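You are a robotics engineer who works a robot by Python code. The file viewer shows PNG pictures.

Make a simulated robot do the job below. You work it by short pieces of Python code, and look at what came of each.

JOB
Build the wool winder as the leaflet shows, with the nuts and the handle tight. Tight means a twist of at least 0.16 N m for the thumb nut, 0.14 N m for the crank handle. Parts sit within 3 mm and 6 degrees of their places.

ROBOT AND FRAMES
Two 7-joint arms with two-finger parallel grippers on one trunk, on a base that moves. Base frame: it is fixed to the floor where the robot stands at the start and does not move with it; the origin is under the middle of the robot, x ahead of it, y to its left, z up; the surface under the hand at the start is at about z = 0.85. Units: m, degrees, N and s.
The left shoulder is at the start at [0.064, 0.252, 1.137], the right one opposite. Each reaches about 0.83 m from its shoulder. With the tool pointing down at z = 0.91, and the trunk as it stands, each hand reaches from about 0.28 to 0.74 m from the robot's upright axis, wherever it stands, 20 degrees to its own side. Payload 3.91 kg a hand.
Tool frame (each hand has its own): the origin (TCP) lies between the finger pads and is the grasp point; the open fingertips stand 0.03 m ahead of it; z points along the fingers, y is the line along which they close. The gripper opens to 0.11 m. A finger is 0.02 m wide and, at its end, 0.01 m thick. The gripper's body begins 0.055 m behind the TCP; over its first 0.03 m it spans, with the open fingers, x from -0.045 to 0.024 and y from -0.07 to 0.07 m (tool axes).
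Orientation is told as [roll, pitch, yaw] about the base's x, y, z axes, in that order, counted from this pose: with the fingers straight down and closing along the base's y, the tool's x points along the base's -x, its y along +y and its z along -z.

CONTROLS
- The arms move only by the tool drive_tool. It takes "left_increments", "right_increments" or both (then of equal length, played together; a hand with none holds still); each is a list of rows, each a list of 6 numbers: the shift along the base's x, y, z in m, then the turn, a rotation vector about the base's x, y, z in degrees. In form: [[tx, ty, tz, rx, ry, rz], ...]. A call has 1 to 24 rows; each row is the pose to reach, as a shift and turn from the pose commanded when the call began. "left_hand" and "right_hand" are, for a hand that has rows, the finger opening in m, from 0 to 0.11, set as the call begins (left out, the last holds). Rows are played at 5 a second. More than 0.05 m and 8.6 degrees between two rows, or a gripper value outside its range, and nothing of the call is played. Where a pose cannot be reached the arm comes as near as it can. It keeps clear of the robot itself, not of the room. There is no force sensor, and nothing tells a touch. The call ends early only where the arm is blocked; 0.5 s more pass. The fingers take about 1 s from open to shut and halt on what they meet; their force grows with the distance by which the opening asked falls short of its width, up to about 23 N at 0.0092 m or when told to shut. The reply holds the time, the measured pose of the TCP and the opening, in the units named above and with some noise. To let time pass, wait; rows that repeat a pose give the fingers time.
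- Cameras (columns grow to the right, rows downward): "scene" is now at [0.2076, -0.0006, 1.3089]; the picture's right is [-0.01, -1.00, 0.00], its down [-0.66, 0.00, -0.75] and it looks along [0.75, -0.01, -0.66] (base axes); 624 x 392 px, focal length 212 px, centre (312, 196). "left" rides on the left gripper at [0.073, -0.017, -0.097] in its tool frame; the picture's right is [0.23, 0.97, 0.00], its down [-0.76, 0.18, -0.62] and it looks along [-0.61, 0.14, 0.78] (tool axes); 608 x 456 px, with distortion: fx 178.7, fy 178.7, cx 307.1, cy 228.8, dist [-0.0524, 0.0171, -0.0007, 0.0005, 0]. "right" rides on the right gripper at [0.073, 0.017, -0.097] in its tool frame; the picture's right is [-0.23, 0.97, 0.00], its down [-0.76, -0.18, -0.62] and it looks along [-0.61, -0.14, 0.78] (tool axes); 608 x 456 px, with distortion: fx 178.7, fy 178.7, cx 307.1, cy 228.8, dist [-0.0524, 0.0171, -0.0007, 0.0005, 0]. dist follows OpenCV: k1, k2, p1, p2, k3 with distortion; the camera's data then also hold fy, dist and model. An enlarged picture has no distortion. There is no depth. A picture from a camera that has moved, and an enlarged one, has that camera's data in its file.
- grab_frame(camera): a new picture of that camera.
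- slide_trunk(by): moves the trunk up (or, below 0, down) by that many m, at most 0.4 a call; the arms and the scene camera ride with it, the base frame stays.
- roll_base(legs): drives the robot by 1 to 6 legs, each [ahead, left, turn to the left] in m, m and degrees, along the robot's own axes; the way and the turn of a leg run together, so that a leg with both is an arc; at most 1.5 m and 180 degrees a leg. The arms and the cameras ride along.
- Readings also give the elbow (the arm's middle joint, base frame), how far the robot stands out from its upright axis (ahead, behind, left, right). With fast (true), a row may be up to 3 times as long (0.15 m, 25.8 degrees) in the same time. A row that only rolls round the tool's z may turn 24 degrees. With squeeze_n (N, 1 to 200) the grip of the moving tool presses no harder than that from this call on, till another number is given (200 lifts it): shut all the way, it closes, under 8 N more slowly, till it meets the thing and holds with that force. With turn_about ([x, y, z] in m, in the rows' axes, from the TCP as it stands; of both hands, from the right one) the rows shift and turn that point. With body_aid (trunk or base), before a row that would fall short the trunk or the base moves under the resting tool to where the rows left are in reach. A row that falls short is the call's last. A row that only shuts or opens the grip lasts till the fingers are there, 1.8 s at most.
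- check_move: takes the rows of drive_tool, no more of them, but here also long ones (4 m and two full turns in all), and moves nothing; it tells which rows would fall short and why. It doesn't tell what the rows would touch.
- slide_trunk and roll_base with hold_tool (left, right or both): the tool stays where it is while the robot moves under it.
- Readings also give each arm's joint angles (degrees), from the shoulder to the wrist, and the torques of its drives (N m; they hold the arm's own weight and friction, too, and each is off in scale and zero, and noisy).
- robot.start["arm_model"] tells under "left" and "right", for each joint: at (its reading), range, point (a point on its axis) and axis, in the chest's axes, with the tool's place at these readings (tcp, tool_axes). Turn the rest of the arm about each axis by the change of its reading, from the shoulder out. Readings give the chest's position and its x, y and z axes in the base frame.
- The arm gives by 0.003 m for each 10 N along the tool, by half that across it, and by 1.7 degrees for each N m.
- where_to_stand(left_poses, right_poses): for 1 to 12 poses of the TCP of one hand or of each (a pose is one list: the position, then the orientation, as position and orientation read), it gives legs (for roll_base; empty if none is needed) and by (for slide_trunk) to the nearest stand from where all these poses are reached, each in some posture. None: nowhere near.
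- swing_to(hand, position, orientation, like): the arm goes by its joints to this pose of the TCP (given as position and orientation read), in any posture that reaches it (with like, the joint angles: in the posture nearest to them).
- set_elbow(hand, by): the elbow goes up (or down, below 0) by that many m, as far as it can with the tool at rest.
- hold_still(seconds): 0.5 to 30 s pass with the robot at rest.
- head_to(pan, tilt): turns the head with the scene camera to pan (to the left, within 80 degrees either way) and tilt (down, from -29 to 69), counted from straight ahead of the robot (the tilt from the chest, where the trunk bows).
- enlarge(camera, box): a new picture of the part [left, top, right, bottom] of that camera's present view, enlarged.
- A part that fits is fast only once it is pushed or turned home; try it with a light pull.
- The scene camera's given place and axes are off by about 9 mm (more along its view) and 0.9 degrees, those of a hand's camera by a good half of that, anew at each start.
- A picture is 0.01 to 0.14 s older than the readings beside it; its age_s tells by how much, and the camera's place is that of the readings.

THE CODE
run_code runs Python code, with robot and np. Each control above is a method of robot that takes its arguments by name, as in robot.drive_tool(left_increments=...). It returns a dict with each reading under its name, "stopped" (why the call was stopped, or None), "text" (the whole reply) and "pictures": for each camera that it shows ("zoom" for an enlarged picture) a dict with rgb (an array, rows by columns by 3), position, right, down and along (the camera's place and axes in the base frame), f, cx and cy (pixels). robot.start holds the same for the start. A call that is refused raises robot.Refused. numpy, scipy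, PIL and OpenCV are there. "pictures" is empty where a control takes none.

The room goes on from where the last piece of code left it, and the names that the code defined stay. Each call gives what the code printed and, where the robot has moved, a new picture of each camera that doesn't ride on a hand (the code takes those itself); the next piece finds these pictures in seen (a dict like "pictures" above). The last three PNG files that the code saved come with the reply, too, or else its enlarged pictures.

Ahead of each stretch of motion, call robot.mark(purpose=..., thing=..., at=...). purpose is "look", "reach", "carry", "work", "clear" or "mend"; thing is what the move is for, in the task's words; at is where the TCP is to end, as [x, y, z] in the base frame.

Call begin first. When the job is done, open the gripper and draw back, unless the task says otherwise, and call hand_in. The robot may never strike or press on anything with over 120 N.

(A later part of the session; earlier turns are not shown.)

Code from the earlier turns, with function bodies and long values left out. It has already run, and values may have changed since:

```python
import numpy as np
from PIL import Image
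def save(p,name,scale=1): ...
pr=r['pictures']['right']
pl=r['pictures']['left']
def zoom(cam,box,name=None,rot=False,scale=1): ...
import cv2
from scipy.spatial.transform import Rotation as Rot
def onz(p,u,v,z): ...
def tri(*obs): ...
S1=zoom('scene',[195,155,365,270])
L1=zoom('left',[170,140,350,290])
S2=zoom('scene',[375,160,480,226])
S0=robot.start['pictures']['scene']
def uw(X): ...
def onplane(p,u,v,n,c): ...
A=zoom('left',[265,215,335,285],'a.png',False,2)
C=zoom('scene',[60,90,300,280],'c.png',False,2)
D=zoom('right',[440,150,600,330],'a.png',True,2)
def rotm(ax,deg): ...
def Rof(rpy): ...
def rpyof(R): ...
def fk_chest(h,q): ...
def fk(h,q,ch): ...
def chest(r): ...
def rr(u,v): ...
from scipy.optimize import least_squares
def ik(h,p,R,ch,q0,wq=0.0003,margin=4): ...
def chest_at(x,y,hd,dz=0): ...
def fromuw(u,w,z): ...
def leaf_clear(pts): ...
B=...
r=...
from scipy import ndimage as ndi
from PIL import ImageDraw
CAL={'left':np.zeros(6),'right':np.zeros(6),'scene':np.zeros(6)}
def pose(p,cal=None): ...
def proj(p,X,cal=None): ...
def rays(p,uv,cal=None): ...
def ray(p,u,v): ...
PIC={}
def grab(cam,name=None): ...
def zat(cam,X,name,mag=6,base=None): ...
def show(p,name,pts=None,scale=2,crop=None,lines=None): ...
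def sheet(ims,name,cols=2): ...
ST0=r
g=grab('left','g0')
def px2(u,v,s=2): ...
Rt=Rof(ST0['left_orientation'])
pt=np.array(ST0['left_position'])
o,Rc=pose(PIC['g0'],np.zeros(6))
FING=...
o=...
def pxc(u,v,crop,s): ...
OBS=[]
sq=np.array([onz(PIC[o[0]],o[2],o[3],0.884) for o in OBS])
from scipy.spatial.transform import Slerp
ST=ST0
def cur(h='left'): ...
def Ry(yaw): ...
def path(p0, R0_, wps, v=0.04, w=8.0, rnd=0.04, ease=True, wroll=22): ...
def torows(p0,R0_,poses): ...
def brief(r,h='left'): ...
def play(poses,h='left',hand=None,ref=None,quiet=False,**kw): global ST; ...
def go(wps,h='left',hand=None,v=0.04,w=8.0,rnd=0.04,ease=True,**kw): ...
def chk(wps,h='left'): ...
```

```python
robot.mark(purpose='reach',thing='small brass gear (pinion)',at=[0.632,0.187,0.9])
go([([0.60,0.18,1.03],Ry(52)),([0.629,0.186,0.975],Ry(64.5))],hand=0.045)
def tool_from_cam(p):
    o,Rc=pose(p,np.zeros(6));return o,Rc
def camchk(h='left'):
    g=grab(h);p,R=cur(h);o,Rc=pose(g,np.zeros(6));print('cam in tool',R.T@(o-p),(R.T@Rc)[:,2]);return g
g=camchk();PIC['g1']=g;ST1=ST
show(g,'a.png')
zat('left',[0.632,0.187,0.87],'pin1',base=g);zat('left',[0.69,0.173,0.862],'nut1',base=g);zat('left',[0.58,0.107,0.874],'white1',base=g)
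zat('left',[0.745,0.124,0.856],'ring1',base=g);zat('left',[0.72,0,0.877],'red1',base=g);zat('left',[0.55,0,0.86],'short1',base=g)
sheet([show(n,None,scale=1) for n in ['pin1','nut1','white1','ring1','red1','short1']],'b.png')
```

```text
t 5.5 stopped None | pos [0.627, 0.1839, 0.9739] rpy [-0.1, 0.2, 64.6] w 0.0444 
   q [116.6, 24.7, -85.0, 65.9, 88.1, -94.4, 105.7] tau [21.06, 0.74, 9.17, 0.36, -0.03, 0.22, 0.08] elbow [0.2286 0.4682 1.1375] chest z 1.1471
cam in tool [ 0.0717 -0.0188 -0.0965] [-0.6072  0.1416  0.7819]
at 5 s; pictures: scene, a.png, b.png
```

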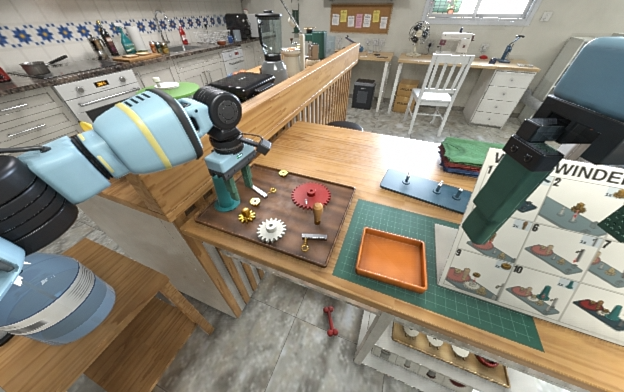

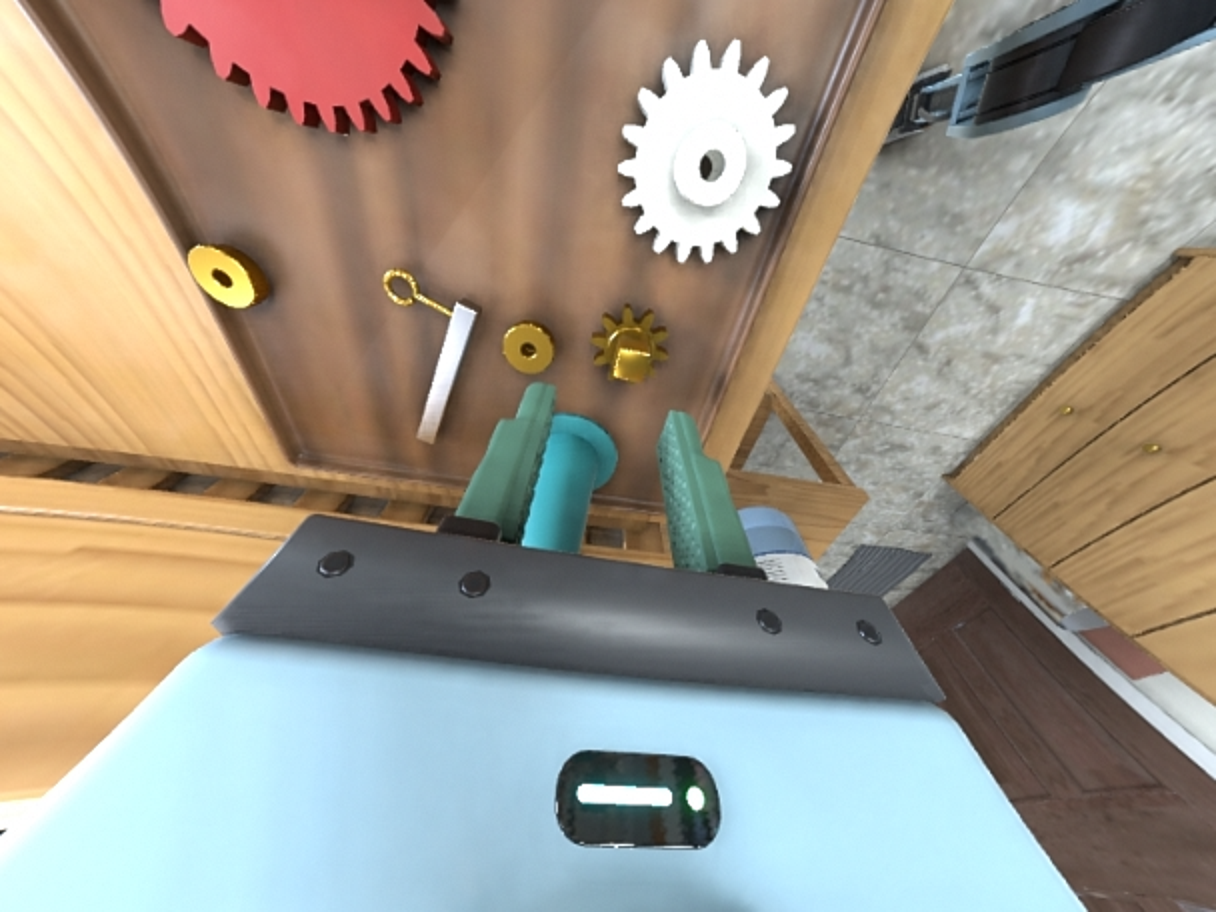

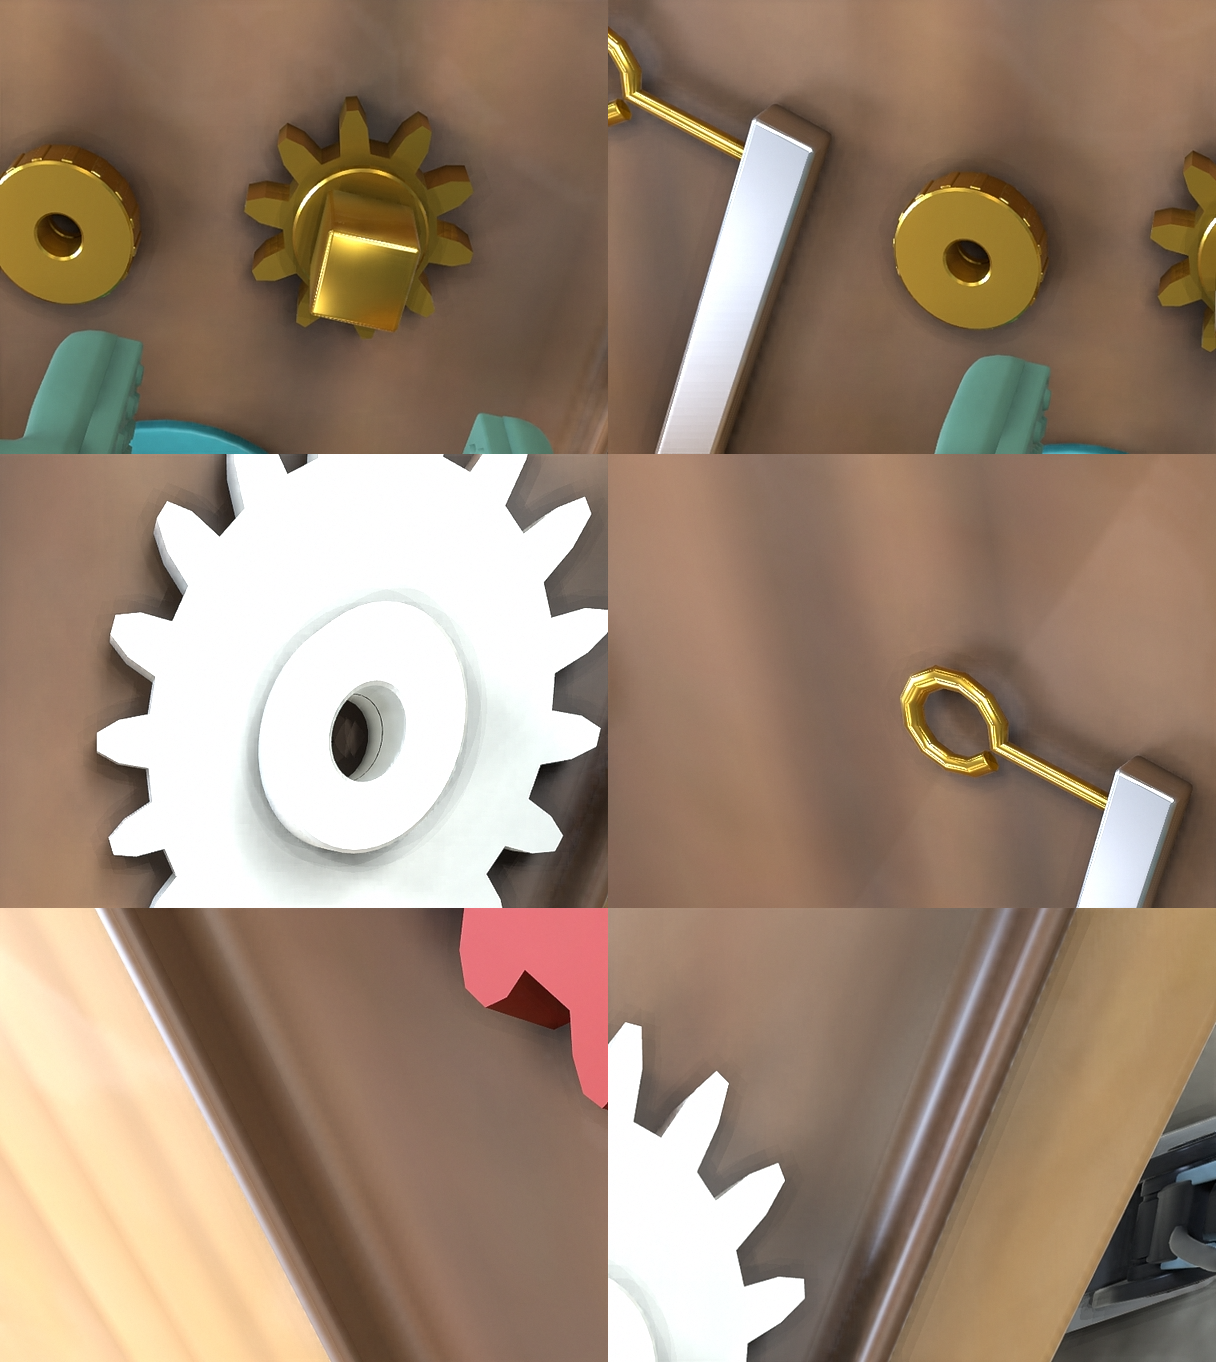

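```python
def circ(p,X,r,search=0.0015,ang=(0,360),N=120,axes=None,tol=None,fixr=False,sign=0):
    """fit a circle in the plane through X (normal z); returns centre, radius, edge pixels"""
    if isinstance(p,str): p=PIC[p]
    img=ndi.gaussian_filter(p['rgb'].astype(float),(0.8,0.8,0))
    ex,ey=(np.array([1.,0,0]),np.array([0,1.,0])) if axes is None else axes
    X=np.array(X,float)
    if len(X)==3 and False: pass
    o,_=pose(p);mmpp=np.linalg.norm(X-o)/p['f'];tol=tol or 0.7*mmpp
    H,Wd=img.shape[:2]
    for it,se in enumerate([search,max(search/2,3*mmpp),3*mmpp]):
        E=[];th=np.radians(np.linspace(*ang,N,endpoint=False));rs=np.linspace(r-se,r+se,61)
        for t in th:
            dv=np.cos(t)*ex+np.sin(t)*ey;uv=proj(p,X+np.outer(rs,dv))
            if uv.min()<1 or uv[:,0].max()>Wd-2 or uv[:,1].max()>H-2: continue
            v=np.stack([ndi.map_coordinates(img[...,c],[uv[:,1],uv[:,0]],order=3,prefilter=False) for c in range(3)],1)
            gv=np.gradient(v,axis=0);gm=np.linalg.norm(gv,axis=1)
            if sign: gm=gm*(np.sign(gv.sum(1))==sign)
            k=np.argmax(gm[1:-1])+1
            a,b,c=gm[k-1:k+2];dk=0.5*(a-c)/(a-2*b+c) if (a-2*b+c)<0 else 0
            rr_=rs[k]+np.clip(dk,-1,1)*(rs[1]-rs[0]);E.append([rr_*np.cos(t),rr_*np.sin(t)])
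        E=np.array(E);rng=np.random.default_rng(0);best=None
        for _ in range(600):
            s=E[rng.choice(len(E),3,replace=False)]
            try: c=np.linalg.solve(np.c_[2*s,np.ones(3)],(s**2).sum(1))
            except: continue
            R_=np.sqrt(max(c[2]+c[0]**2+c[1]**2,0))
            if abs(R_-r)>se or np.hypot(c[0],c[1])>1.5*se: continue
            if fixr and abs(R_-r)>2*mmpp: continue
            inl=np.abs(np.linalg.norm(E-c[:2],axis=1)-R_)<tol
            if best is None or inl.sum()>best.sum(): best=inl
        s=E[best]
        f=least_squares(lambda c:(np.linalg.norm(s-c[:2],axis=1)-(r if fixr else c[2]))*1000,[0,0,r]).x
        pts=proj(p,X+np.outer(s[:,0],ex)+np.outer(s[:,1],ey))
        X=X+f[0]*ex+f[1]*ey
        if not fixr: r=f[2]
    return dict(X=X,r=r,uv=proj(p,X),pts=pts,frac=best.mean())
def circuv(n,uv,z,r,**k):
    c=circ(n,onz(PIC[n],*uv,z),r,**k);print(n,c['X'],'r %.2f mm'%(c['r']*1000),'inl %.2f'%c['frac']);return c
def vis(n,c,s=3,half=100):
    u,v=[int(x) for x in c['uv']];return show(n,None,pts=np.r_[c['pts'],[c['uv']]],scale=s,crop=(u-half,v-half,u+half,v+half))
g=grab('left');print(g['position'],PIC['g1']['position'])
zat('left',(112,138),'nutb1',base=g);zat('left',(217,205),'longend1',base=g);zat('left',(272,210),'f1_1',base=g);zat('left',(338,215),'f2_1',base=g)
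c1=circuv('white0',(309,228),0.874,0.0055);c2=circuv('white1',(368,277),0.874,0.0055)
c3=circuv('pin0',(275,272),0.862,0.015);c4=circuv('nut1',(359,262),0.862,0.015)
sheet([vis('white0',c1),vis('white1',c2),vis('pin0',c3),vis('nut1',c4)],'a.png')
show('pin1','b.png',scale=4,crop=(230,80,490,350))
sheet([show('pin0',None,scale=8,crop=(170,265,230,325)),show('pin0',None,scale=8,crop=(310,394,370,454)),show('nut1',None,scale=4,crop=(120,80,240,200)),show('longend1',None,scale=1)],'c.png')
```

```text
[0.6132 0.1115 1.0707] [0.6132 0.1115 1.0707]
white0 [0.5795 0.1077 0.874 ] r 5.48 mm inl 1.00
white1 [0.5707 0.1148 0.874 ] r 5.54 mm inl 0.78
pin0 [0.6903 0.1727 0.862 ] r 14.76 mm inl 0.89
nut1 [0.6817 0.1805 0.862 ] r 15.01 mm inl 0.68
at 5 s; pictures: a.png, b.png, c.png
```

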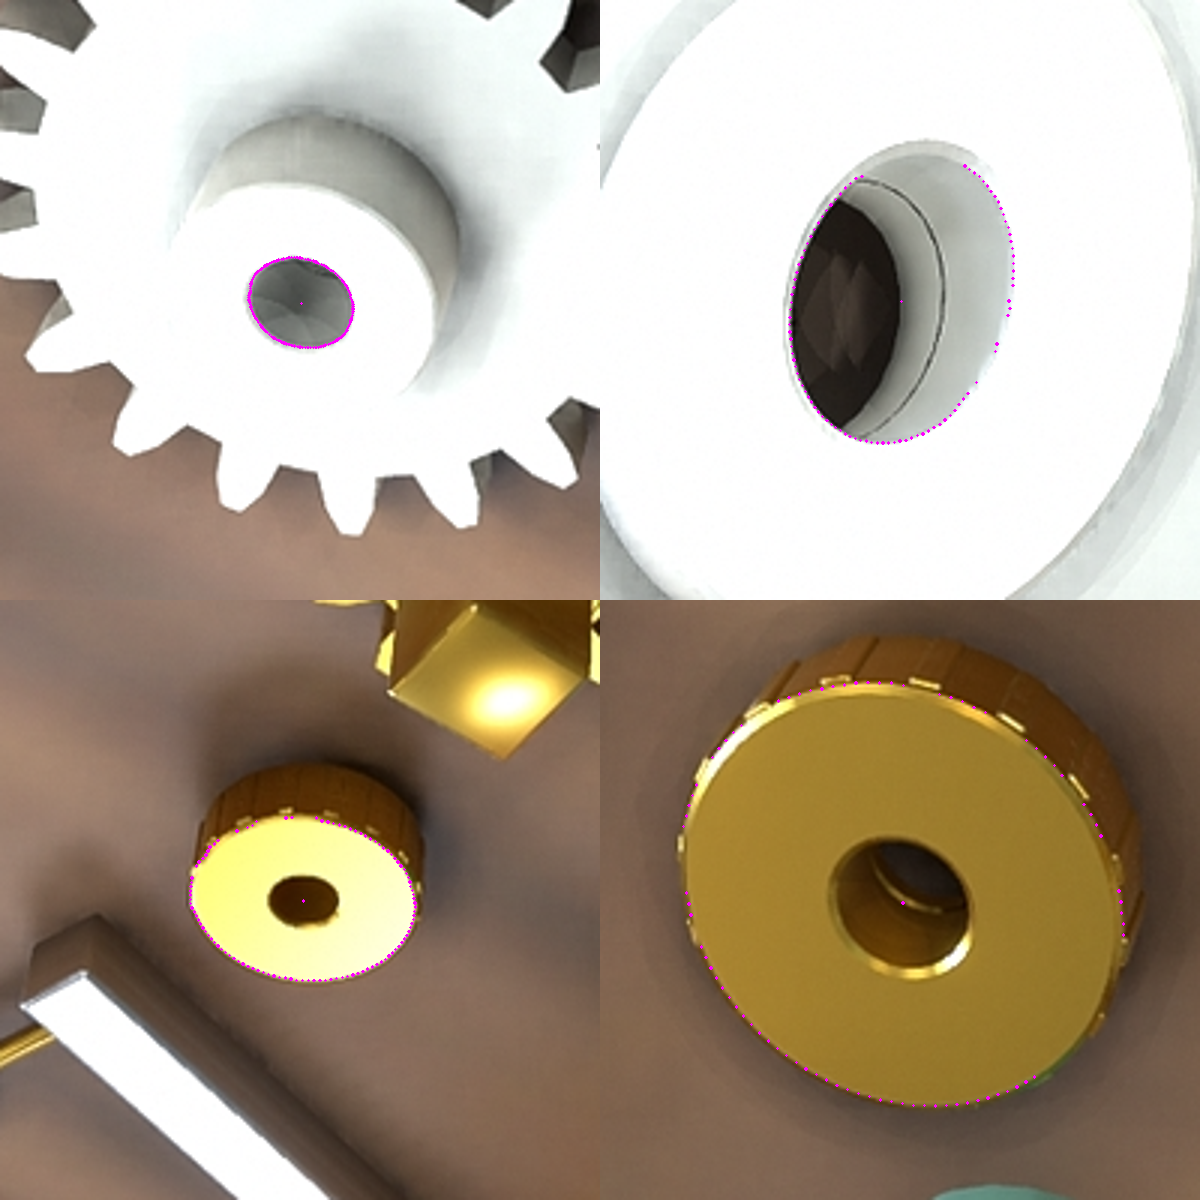

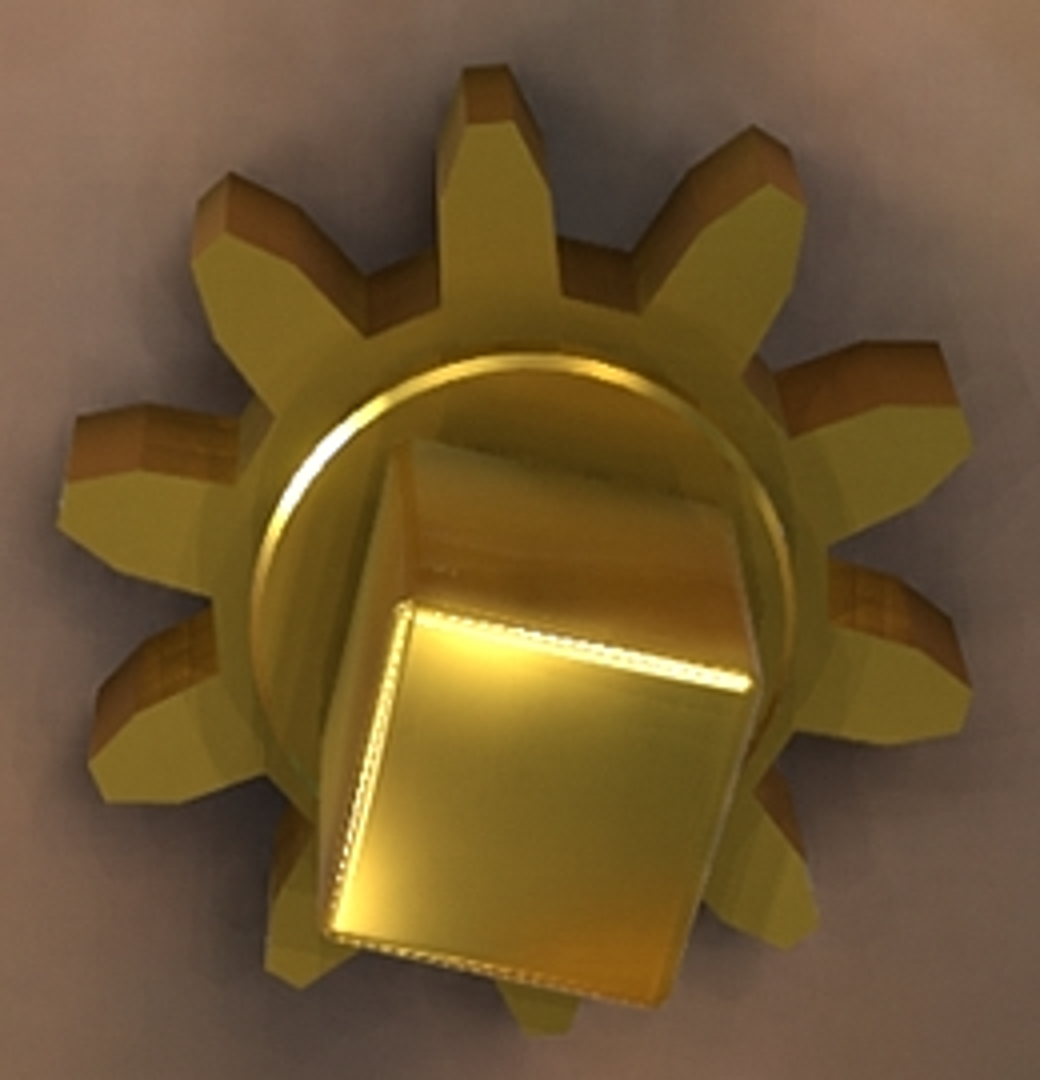

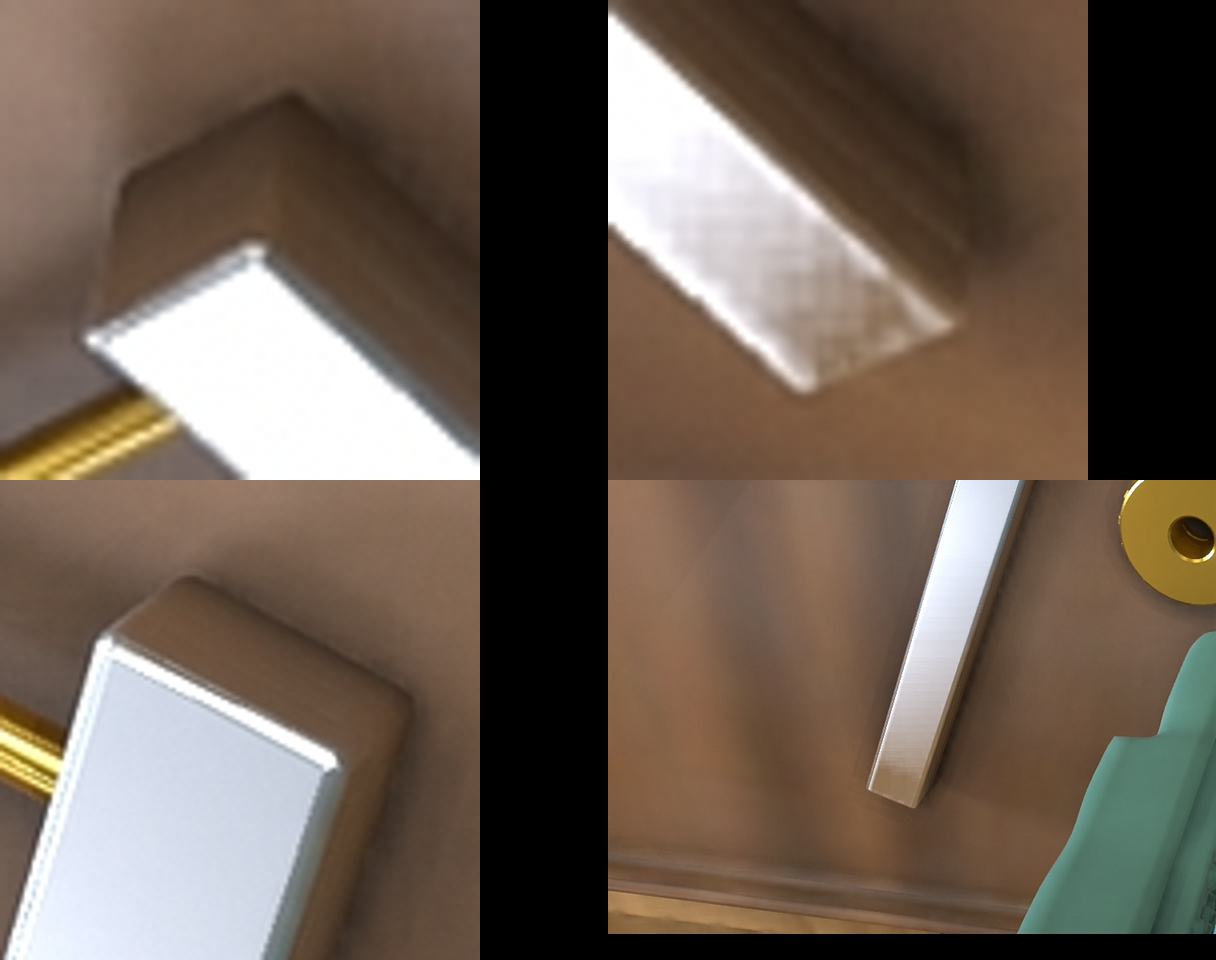

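```python
OBS=[o for o in OBS if o[0]=='pin0' and o[1].startswith('sq')]
for k,uv in zip([0,3,2,1],[(403,603),(757,680),(660,1013),(322,943)]): pass
for uv in [(403,603),(757,680),(660,1013),(322,943)]:
    q=pxc(*uv,(230,80),4);X=onz(PIC['pin1'],*q,0.884)+[0.0087,-0.0075,0];k=np.argmin(np.linalg.norm(sq-X,axis=1));print(k,X-sq[k]);OBS.append(('pin1','sq%d'%k,*q))
OBS+=[('white0','white',*c1['uv']),('white1','white',*(c2['uv']+[0,-0.7])),('pin0','nuta',*c3['uv']),('nut1','nuta',*c4['uv'])]
OBS+=[('pin0','lp0',*pxc(90,340,(170,265),8)),('pin0','lp1',*pxc(256,250,(170,265),8)),('pin0','lp2',*pxc(197,390,(310,394),8)),('pin0','lp3',*pxc(347,324,(310,394),8)),
('nut1','lp0',*pxc(104,161,(120,80),4)),('nut1','lp1',*pxc(333,283,(120,80),4)),('longend1','lp2',260.5,308),('longend1','lp3',308,326.5)]
CT=np.array([0.0717,-0.0187,-0.09635])
_R=Rof(ST0['left_orientation']).T@pose(PIC['g0'],np.zeros(6))[1];_R2=Rof(ST1['left_orientation']).T@pose(PIC['g1'],np.zeros(6))[1]
CR=Rot.from_matrix([_R,_R2]).mean().as_matrix();print(CR)
def tool(p):
    if isinstance(p,str): p=PIC[p]
    o,Rc=pose(p,np.zeros(6));R=Rc@CR.T;return o-R@CT,R
def bundle(OBS,fw=1.0,same=(),verbose=True,prior=1.0):
    names=sorted({o[1] for o in OBS});X0=[]
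    for n in names:
        ob=[(PIC[o[0]],o[2],o[3]) for o in OBS if o[1]==n];X0.append(tri(*ob)[0])
    def f(x,rep=False):
        cal=x[:6]*[1e-3,1e-3,1e-3,1e-3,1e-3,1e-3];Xs=x[8:].reshape(-1,3)*1e-3;res=[]
        for o in OBS:
            p=PIC[o[0]];X=Xs[names.index(o[1])];oo,d=rays(p,[o[2],o[3]],cal);v=X-oo;e=(v-d[0]*(v@d[0]))*1000
            res+=list(e/0.2)
            if rep: print('  ',o[0],o[1],e.round(2))
        for n,uv,X in FING:
            p=PIC[n];tp,tR=tool(p);X=np.array(X)+[0,np.sign(X[1])*x[6]*1e-3,x[7]*1e-3];oo,d=rays(p,uv,cal);v=tp+tR@X-oo;e=(v-d[0]*(v@d[0]))*1000
            res+=list(fw*e/0.5)
            if rep: print('  fing',(tR.T@e).round(2))
        for grp in same:
            z=np.array([Xs[names.index(n)][2] for n in grp]);res+=list((z-z.mean())*1000/0.2)
        res+=list(prior*x[:3]/4)+list(prior*x[3:6]/7)+[(x[6]-0.5)/0.5,x[7]/2]
        return np.array(res)
    s=least_squares(f,np.r_[CAL['left']*1000,0,0,np.ravel(X0)*1000],loss='soft_l1',f_scale=2)
    cov=np.linalg.inv(s.jac.T@s.jac)
    print('cal',s.x[:8].round(2),'sd',np.sqrt(np.diag(cov))[:8].round(2),'dt in tool',(CR@s.x[:3]).round(2),'cost',round(s.cost,1))
    if verbose: f(s.x,True)
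    return s.x[:6]*1e-3,dict(zip(names,s.x[8:].reshape(-1,3)*1e-3))
SAME=[['sq0','sq1','sq2','sq3'],['lp0','lp1','lp2','lp3']]
cal,FX=bundle(OBS,same=SAME)
for k,v in FX.items(): print(k,v)
cal2,FX2=bundle(OBS,fw=0.01,same=SAME,verbose=False)
for k,v in FX2.items(): print(k,v)
```

```text
3 [0.0006 0.0004 0.    ]
0 [0.0008 0.0003 0.    ]
1 [0.0002 0.001  0.    ]
2 [0.0006 0.0007 0.    ]
[[ 0.2273 -0.7624 -0.6059]
 [ 0.9738  0.1777  0.1416]
 [-0.0003 -0.6222  0.7828]]
cal [ 4.59 -3.68 -1.21  5.3  -4.18 -3.96  0.6  -0.29] sd [0.57 1.2  1.78 2.13 2.55 3.11 0.43 1.83] dt in tool [4.58 3.64 1.34] cost 5.4
   pin0 sq0 [ 0.09 -0.1   0.06]
   pin0 sq1 [-0.06  0.09 -0.03]
   pin0 sq2 [-0.01  0.04 -0.01]
   pin0 sq3 [-0.01 -0.01 -0.01]
   pin1 sq3 [0.01 0.01 0.  ]
   pin1 sq0 [-0.09  0.1   0.04]
   pin1 sq1 [ 0.06 -0.09 -0.04]
   pin1 sq2 [ 0.01 -0.04 -0.02]
   white0 white [-0.   -0.01  0.  ]
   white1 white [ 0.    0.01 -0.  ]
   pin0 nuta [-0.03 -0.06 -0.03]
   nut1 nuta [0.03 0.06 0.03]
   pin0 lp0 [0.   0.01 0.  ]
   pin0 lp1 [0.08 0.01 0.08]
   pin0 lp2 [ 0.06 -0.1   0.06]
   pin0 lp3 [-0.13  0.14 -0.13]
   nut1 lp0 [-0.   -0.01 -0.  ]
   nut1 lp1 [-0.08 -0.01 -0.04]
   longend1 lp2 [-0.06  0.1   0.  ]
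   longend1 lp3 [ 0.13 -0.14  0.02]
  fing [ 0.27 -0.    0.14]
  fing [-0.22  0.08 -0.13]
  fing [0.24 0.03 0.11]
  fing [-0.2  -0.06 -0.11]
lp0 [0.7041 0.1408 0.8677]
lp1 [0.6961 0.148  0.8677]
lp2 [0.7736 0.2168 0.8677]
lp3 [0.7653 0.2239 0.8678]
nuta [0.6743 0.1737 0.8699]
sq0 [0.6061 0.183  0.8903]
sq1 [0.6131 0.1977 0.8905]
sq2 [0.6277 0.191  0.8904]
sq3 [0.6208 0.1762 0.8904]
white [0.5682 0.1108 0.8812]
cal [ 4.4  -1.88 -1.44  6.86 -1.9  -5.48  0.5  -0.01] sd [1.74 3.35 3.63 4.65 4.94 6.27 0.5  2.  ] dt in tool [3.31 3.75 0.04] cost 4.6
lp0 [0.704  0.1418 0.8693]
lp1 [0.6961 0.1491 0.8693]
lp2 [0.7731 0.2178 0.8693]
lp3 [0.7648 0.2249 0.8694]
nuta [0.6741 0.1746 0.8717]
sq0 [0.6061 0.1837 0.8921]
sq1 [0.6131 0.1983 0.8923]
sq2 [0.6276 0.1917 0.8922]
sq3 [0.6208 0.1769 0.8922]
white [0.5685 0.1116 0.8831]
at 5 s; pictures: none, as the robot has not moved
```

```python
CAL['left']=cal
sq=np.array([FX['sq%d'%k] for k in range(4)]);Pp=sq.mean(0)
print([np.degrees(np.arctan2(*(sq[(k+1)%4]-sq[k])[[1,0]]))%90 for k in range(4)],[np.linalg.norm(sq[(k+1)%4]-sq[k]) for k in range(4)])
go([([Pp[0],Pp[1],0.932],Ry(65))],v=0.025)
g=camchk();PIC['g2']=g;print(tool(g)[0],rpyof(tool(g)[1]))
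zat('left',Pp-[0,0,0.01],'pin2',base=g);zat('left',FX['nuta'],'nut2',base=g);zat('left',FX['white'],'white2',base=g);zat('left',FX['lp0'],'lp2',base=g);zat('left',FX['lp2'],'lpend2',base=g)
c1=circ('white2',FX['white'],0.0055,search=0.001);c2=circ('nut2',FX['nuta'],0.0148,search=0.001);print(c1['X'],c1['r'],c2['X'],c2['r'])
show('pin2','a.png',pts=proj(PIC['pin2'],sq))
sheet([vis('white2',c1,2,150),vis('nut2',c2,2,150),show('lp2',None,scale=1,pts=proj(PIC['lp2'],np.array([FX['lp0'],FX['lp1']]))),show('lpend2',None,scale=1,pts=proj(PIC['lpend2'],np.array([FX['lp2'],FX['lp3']])))],'b.png')
```

```text
[np.float64(64.46002277193705), np.float64(65.54645785564617), np.float64(65.0771786480575), np.float64(65.01508789267717)] [np.float64(0.016217015191790328), np.float64(0.016018496425108213), np.float64(0.016363864581218104), np.float64(0.016192861667574304)]
t 6.4 stopped None | pos [0.6195, 0.1871, 0.9312] rpy [0.1, -0.2, 65.1] w 0.0444 
   q [113.6, 26.6, -87.5, 69.7, 86.8, -90.3, 108.1] tau [20.17, 0.28, 9.59, 0.02, 0.05, 0.1, -0.03] elbow [0.2242 0.4809 1.1224] chest z 1.1474
cam in tool [ 0.073  -0.0176 -0.0989] [-0.6092  0.1402  0.7806]
[0.6182 0.1867 0.934 ] [-0.0275 -0.443  65.1273]
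[0.5692 0.1097 0.8812] 0.005327027930699456 [0.6755 0.1728 0.8699] 0.014417969830400943
at 6 s; pictures: scene, a.png, b.png
```

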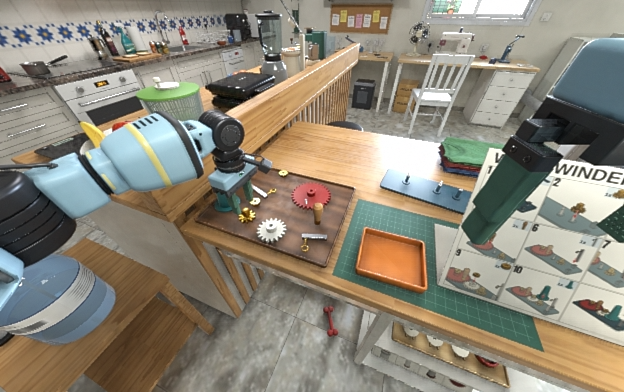

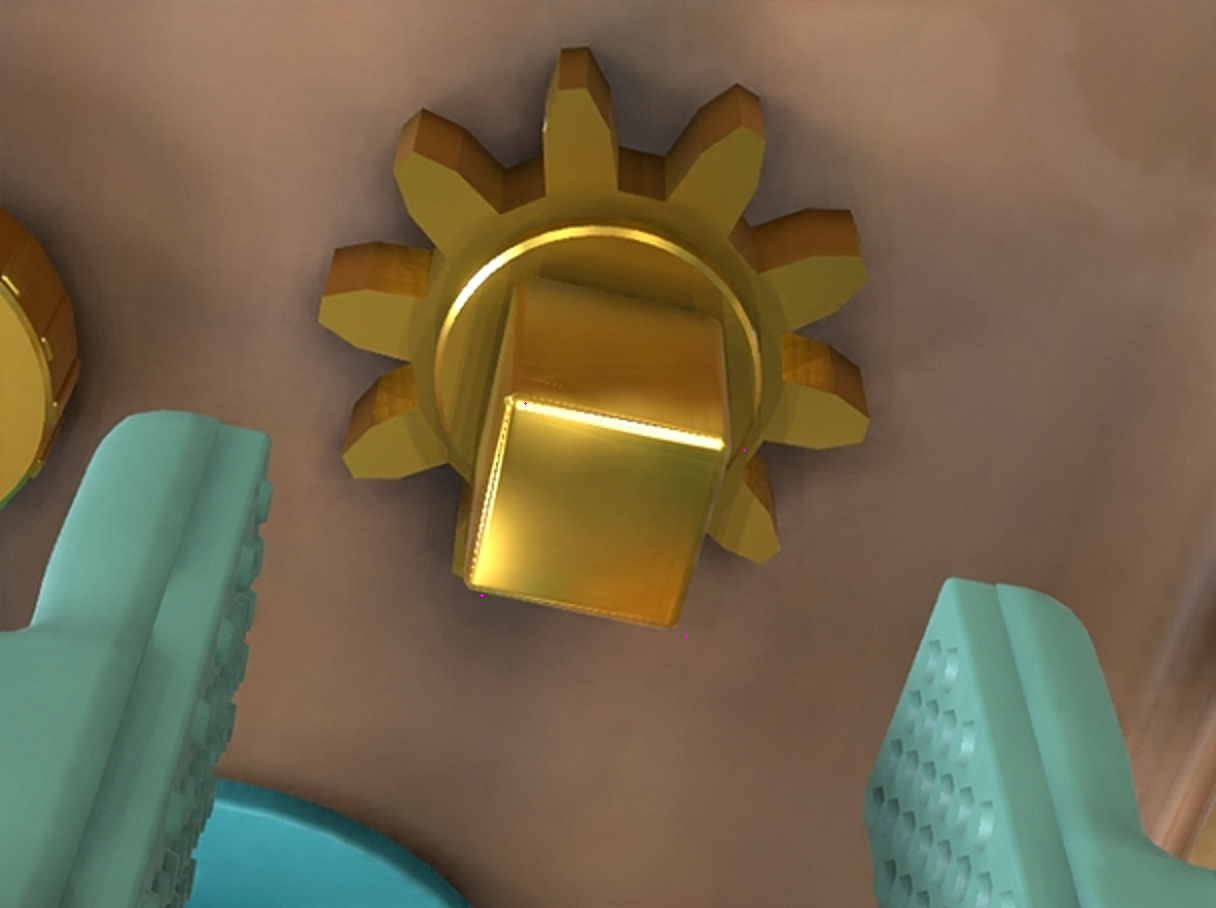

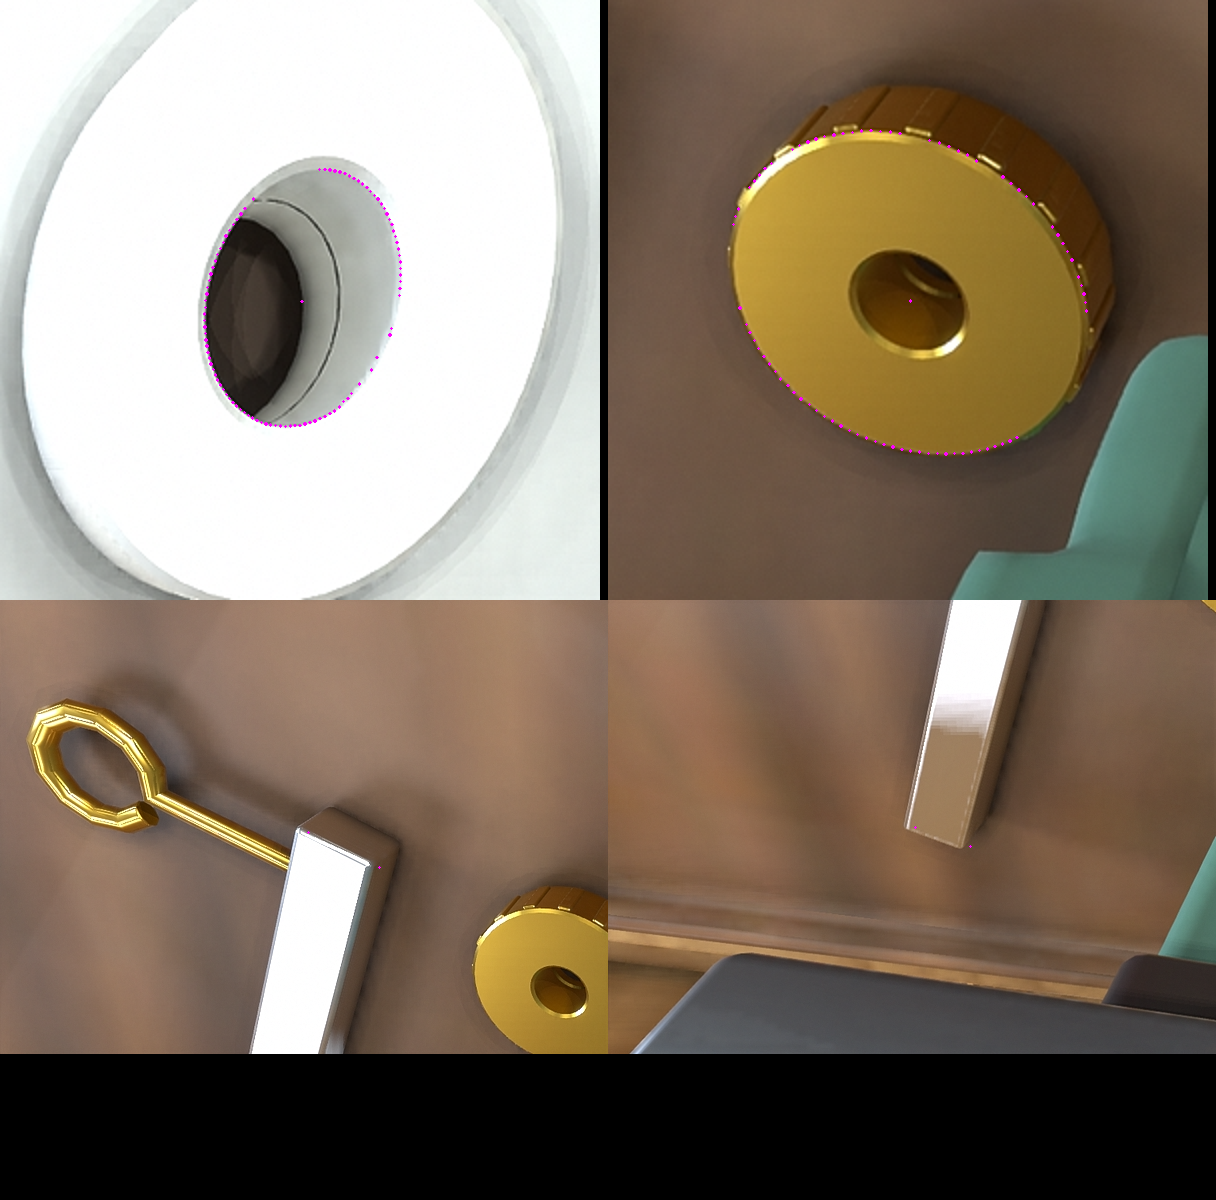

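```python
for n in ['g1','pin1','white1','g2','pin2','nut2','white2','lp2','lpend2']:
    p,R=tool(n);print(n,p,rpyof(R),PIC[n]['age_s'])
g=grab('left');print(tool(g)[0],rpyof(tool(g)[1]))
print(ST['text'])
r=robot.hold_still(seconds=0.5);print(r['text']);ST=r
g=camchk();print(tool(g)[0],rpyof(tool(g)[1]))
zat('left',Pp-[0,0,0.01],'pin2b',base=g);show('pin2b','a.png',pts=proj(PIC['pin2b'],sq))
```

```text
g1 [0.6271 0.1841 0.9742] [-0.0859  0.1136 64.5784] 0.112
pin1 [0.6271 0.1841 0.9742] [-0.0859  0.1136 64.5784] 0.112
white1 [0.6271 0.1841 0.9742] [-0.0859  0.1136 64.5784] 0.112
g2 [0.6182 0.1867 0.934 ] [-0.0275 -0.443  65.1273] 0.098
pin2 [0.6182 0.1867 0.934 ] [-0.0275 -0.443  65.1273] 0.098
nut2 [0.6182 0.1867 0.934 ] [-0.0275 -0.443  65.1273] 0.098
white2 [0.6182 0.1867 0.934 ] [-0.0275 -0.443  65.1273] 0.098
lp2 [0.6182 0.1867 0.934 ] [-0.0275 -0.443  65.1273] 0.098
lpend2 [0.6182 0.1867 0.934 ] [-0.0275 -0.443  65.1273] 0.098
[0.6182 0.1867 0.934 ] [-0.0275 -0.443  65.1273]
clock: 6.4
left_position: [0.6195, 0.1871, 0.9312]
left_orientation: [0.1, -0.2, 65.1]
left_width: 0.0444
left_joint angles: [113.6, 26.6, -87.5, 69.7, 86.8, -90.3, 108.1]
left_joint torques: [20.17, 0.28, 9.59, 0.02, 0.05, 0.1, -0.03]
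left_elbow: [0.375, 0.3752, 1.1224]
right_position: [0.3116, -0.1911, 1.1994]
right_orientation: [0.0, 0.0, 0.0]
right_width: 0.1099
right_joint angles: [136.9, 43.6, -60.6, 123.1, -50.5, 115.0, -87.3]
right_joint torques: [12.12, -1.59, 5.5, -2.95, 0.02, -0.02, -0.01]
right_elbow: [0.3039, -0.4628, 1.2402]
left joints allow a turn about the tool's z of: [280.0, -60.0]
trunk travel left (down, up): [-0.4, 0.114]
robot x, y, heading: [0.0025, -0.0017, -0.1]
stands out: [0.68, 0.29, 0.444, 0.538]
chest position: [0.0457, -0.0005, 1.1474]
chest axes: [[0.8938, 0.0, -0.4485], [0.0, 1.0, 0.0001], [0.4485, -0.0001, 0.8938]]
head pan, tilt: [-0.4, 41.6]
clock: 6.9
left_position: [0.6196, 0.1871, 0.9313]
left_orientation: [0.1, -0.2, 65.1]
left_width: 0.0444
left_joint angles: [113.6, 26.6, -87.5, 69.6, 86.8, -90.3, 108.1]
left_joint torques: [20.56, 0.36, 9.56, 0.16, 0.05, 0.08, 0.02]
left_elbow: [0.375, 0.3752, 1.1224]
right_position: [0.3116, -0.191, 1.1994]
right_orientation: [0.0, 0.0, 0.0]
right_width: 0.1099
right_joint angles: [136.9, 43.6, -60.6, 123.1, -50.5, 115.0, -87.3]
right_joint torques: [11.56, -1.32, 5.48, -2.84, 0.05, -0.07, -0.08]
right_elbow: [0.3039, -0.4628, 1.2402]
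trunk travel left (down, up): [-0.4, 0.114]
robot x, y, heading: [0.0025, -0.0017, -0.1]
stands out: [0.68, 0.29, 0.444, 0.538]
chest position: [0.0457, -0.0004, 1.1474]
chest axes: [[0.8938, 0.0, -0.4486], [0.0, 1.0, 0.0], [0.4486, 0.0, 0.8938]]
head pan, tilt: [-0.4, 41.6]
cam in tool [ 0.0729 -0.0175 -0.099 ] [-0.6086  0.1401  0.781 ]
[0.6183 0.1867 0.9341] [-0.0235 -0.3956 65.1104]
at 7 s; pictures: scene, a.png
```

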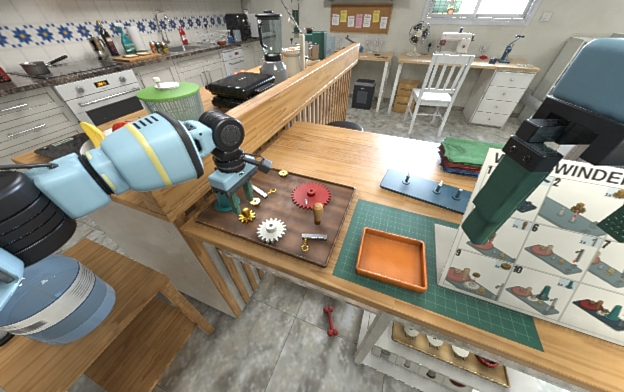

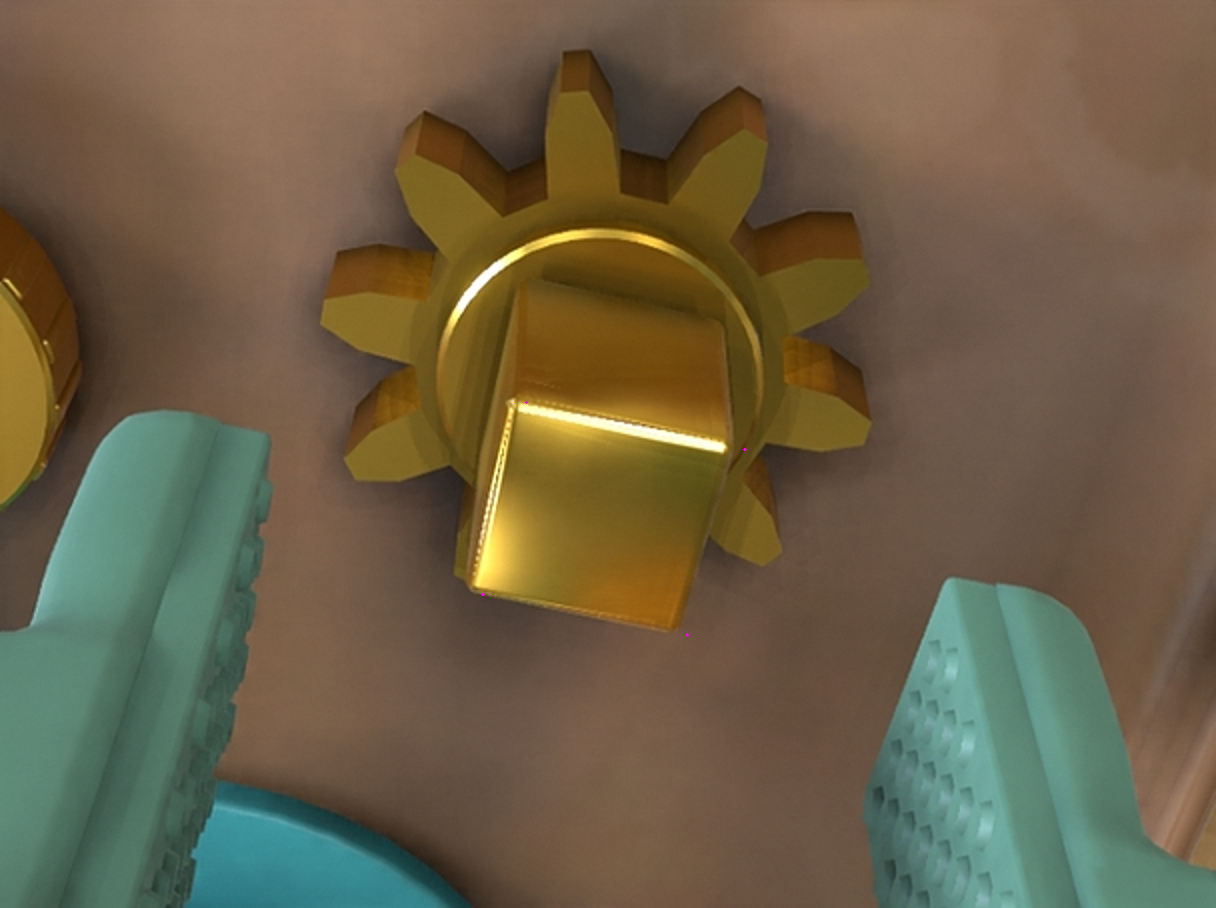

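```python
ST2=ST
OBS+=[('pin2','sq3',*px2(509,398)),('pin2','sq0',*px2(728,444)),('pin2','sq1',*px2(678,630)),('pin2','sq2',*px2(466,585)),
('white2','white',*(c1['uv']+[0,-1])),('nut2','nuta',*c2['uv']),('lp2','lp0',299.5,229.5),('lp2','lp1',369.5,265.5),('lpend2','lp2',297.5,228),('lpend2','lp3',354,247)]
FING+=[('pin2',px2(272,433),[0.01,-0.0222,0.03]),('pin2',px2(946,577),[0.01,0.0222,0.03]),('pin2',px2(862,812),[-0.01,0.0222,0.03])]
print('A: camera poses as given')
calA,FXA=bundle(OBS,same=SAME)
print(np.mean([FXA['sq%d'%k] for k in range(4)],0),FXA['nuta'],FXA['lp0'])
import copy
PICA=dict(PIC)
for n in {o[0] for o in OBS}|{f[0] for f in FING}:
    S={'0':ST0,'1':ST1,'2':ST2}[n[-1]];p=dict(PIC[n]);R=Rof(S['left_orientation']);Rc=R@CR
    p['position']=np.array(S['left_position'])+R@CT;p['right'],p['down'],p['along']=Rc.T;PIC[n]=p
print('B: from readings')
calB,FXB=bundle(OBS,same=SAME)
print(np.mean([FXB['sq%d'%k] for k in range(4)],0),FXB['nuta'],FXB['lp0'])
PIC.update(PICA)
for S,n in [(ST0,'g0'),(ST1,'g1'),(ST2,'g2')]:
    p,R,_,_=fk('left',S['left_joint angles'],chest(S));print('fk',p,rpyof(R),'read',S['left_position'],S['left_orientation'],'cam',tool(n)[0],rpyof(tool(n)[1]))
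```

```text
A: camera poses as given
cal [  5.56  -5.55   1.84   0.4   -8.46 -17.12   0.19   0.98] sd [0.43 1.22 1.75 1.19 2.04 2.74 0.34 1.9 ] dt in tool [4.38 4.69 4.89] cost 70.9
   pin0 sq0 [ 0.07 -0.19  0.04]
   pin0 sq1 [-0.17 -0.03 -0.14]
   pin0 sq2 [-0.11 -0.09 -0.11]
   pin0 sq3 [-0.1  -0.04 -0.09]
   pin1 sq3 [ 0.3  -0.31 -0.09]
   pin1 sq0 [ 0.14 -0.18 -0.07]
   pin1 sq1 [ 0.08 -0.33 -0.16]
   pin1 sq2 [ 0.29 -0.39 -0.15]
   white0 white [ 0.04  0.17 -0.  ]
   white1 white [ 0.2  -0.87 -0.05]
   pin0 nuta [-0.01 -0.04 -0.01]
   nut1 nuta [ 0.24 -0.38 -0.04]
   pin0 lp0 [-0.03  0.11 -0.04]
   pin0 lp1 [0.14 0.09 0.15]
   pin0 lp2 [ 0.26 -0.05  0.33]
   pin0 lp3 [0.09 0.11 0.14]
   nut1 lp0 [ 0.07 -0.51 -0.05]
   nut1 lp1 [ 0.05 -0.45 -0.07]
   longend1 lp2 [ 0.16 -0.24 -0.  ]
   longend1 lp3 [ 0.3  -0.5  -0.05]
   pin2 sq3 [-0.15  0.38  0.16]
   pin2 sq0 [-0.25  0.49  0.24]
   pin2 sq1 [0.07 0.4  0.26]
   pin2 sq2 [-0.14  0.67  0.36]
   white2 white [-0.26  0.25  0.05]
   nut2 nuta [-0.24  0.47  0.07]
   lp2 lp0 [-0.03  0.25  0.03]
   lp2 lp1 [-0.19  0.25 -0.06]
   lpend2 lp2 [-0.53  0.39 -0.32]
   lpend2 lp3 [-0.4  0.3 -0.2]
  fing [ 0.84 -0.41  0.32]
  fing [ 0.23 -0.42  0.02]
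  fing [-0.26  0.44 -0.39]
  fing [-0.88  0.09 -0.66]
  fing [0.42 0.28 0.25]
  fing [ 0.06 -0.13  0.07]
  fing [ 0.08 -0.66  0.26]
[0.6177 0.1867 0.8894] [0.6745 0.1738 0.8703] [0.7036 0.1414 0.8693]
B: from readings
cal [  6.32  -4.84   0.14   6.34 -11.8  -22.1    0.71   1.49] sd [0.44 1.25 1.77 1.19 2.09 2.93 0.33 1.97] dt in tool [5.04 5.32 3.12] cost 123.9
   pin0 sq0 [ 0.   -0.28 -0.03]
   pin0 sq1 [-0.14 -0.11 -0.13]
   pin0 sq2 [-0.11 -0.14 -0.11]
   pin0 sq3 [-0.1  -0.09 -0.09]
   pin1 sq3 [ 1.04 -0.29 -0.02]
   pin1 sq0 [ 0.78 -0.14 -0.06]
   pin1 sq1 [ 0.84 -0.35 -0.14]
   pin1 sq2 [ 0.92 -0.42 -0.08]
   white0 white [ 0.05  0.27 -0.01]
   white1 white [ 0.7  -0.25 -0.14]
   pin0 nuta [-0.   -0.06 -0.01]
   nut1 nuta [ 0.35 -0.36  0.01]
   pin0 lp0 [-0.1   0.24 -0.12]
   pin0 lp1 [0.06 0.21 0.06]
   pin0 lp2 [0.4  0.03 0.53]
   pin0 lp3 [0.17 0.11 0.24]
   nut1 lp0 [ 0.1  -0.34 -0.  ]
   nut1 lp1 [ 0.12 -0.34 -0.01]
   longend1 lp2 [-0.05 -0.57 -0.35]
   longend1 lp3 [ 0.08 -0.88 -0.45]
   pin2 sq3 [-0.4   0.45  0.14]
   pin2 sq0 [-0.8   0.61  0.26]
   pin2 sq1 [-0.29  0.65  0.37]
   pin2 sq2 [-0.42  0.89  0.41]
   white2 white [-1.22 -0.01  0.23]
   nut2 nuta [-0.37  0.54  0.03]
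   lp2 lp0 [0.   0.05 0.01]
   lp2 lp1 [-0.18  0.08 -0.09]
   lpend2 lp2 [-0.26  0.47  0.02]
   lpend2 lp3 [-0.21  0.4   0.07]
  fing [ 0.88 -0.1   0.44]
  fing [ 0.46 -0.22  0.25]
  fing [-0.74  0.18 -0.49]
  fing [-1.19 -0.13 -0.74]
  fing [0.36 0.02 0.19]
  fing [-0.2  -0.05 -0.09]
  fing [ 0.01 -0.57  0.18]
[0.6181 0.1859 0.8881] [0.6753 0.1729 0.8689] [0.7053 0.1404 0.8673]
fk [0.4673 0.1676 1.0679] [-0.1327  0.0813 -0.0585] read [0.4678, 0.1681, 1.0693] [-0.1, -0.1, 0.0] cam [0.4676 0.1682 1.069 ] [-0.1141 -0.0136  0.0216]
fk [0.6286 0.184  0.9733] [-0.0426  0.2203 64.5696] read [0.627, 0.1839, 0.9739] [-0.1, 0.2, 64.6] cam [0.6271 0.1841 0.9742] [-0.0859  0.1136 64.5784]
fk [0.6196 0.1875 0.9322] [ 0.1094 -0.2922 65.1623] read [0.6196, 0.1871, 0.9313] [0.1, -0.2, 65.1] cam [0.6182 0.1867 0.934 ] [-0.0275 -0.443  65.1273]
at 7 s; pictures: none, as the robot has not moved
```

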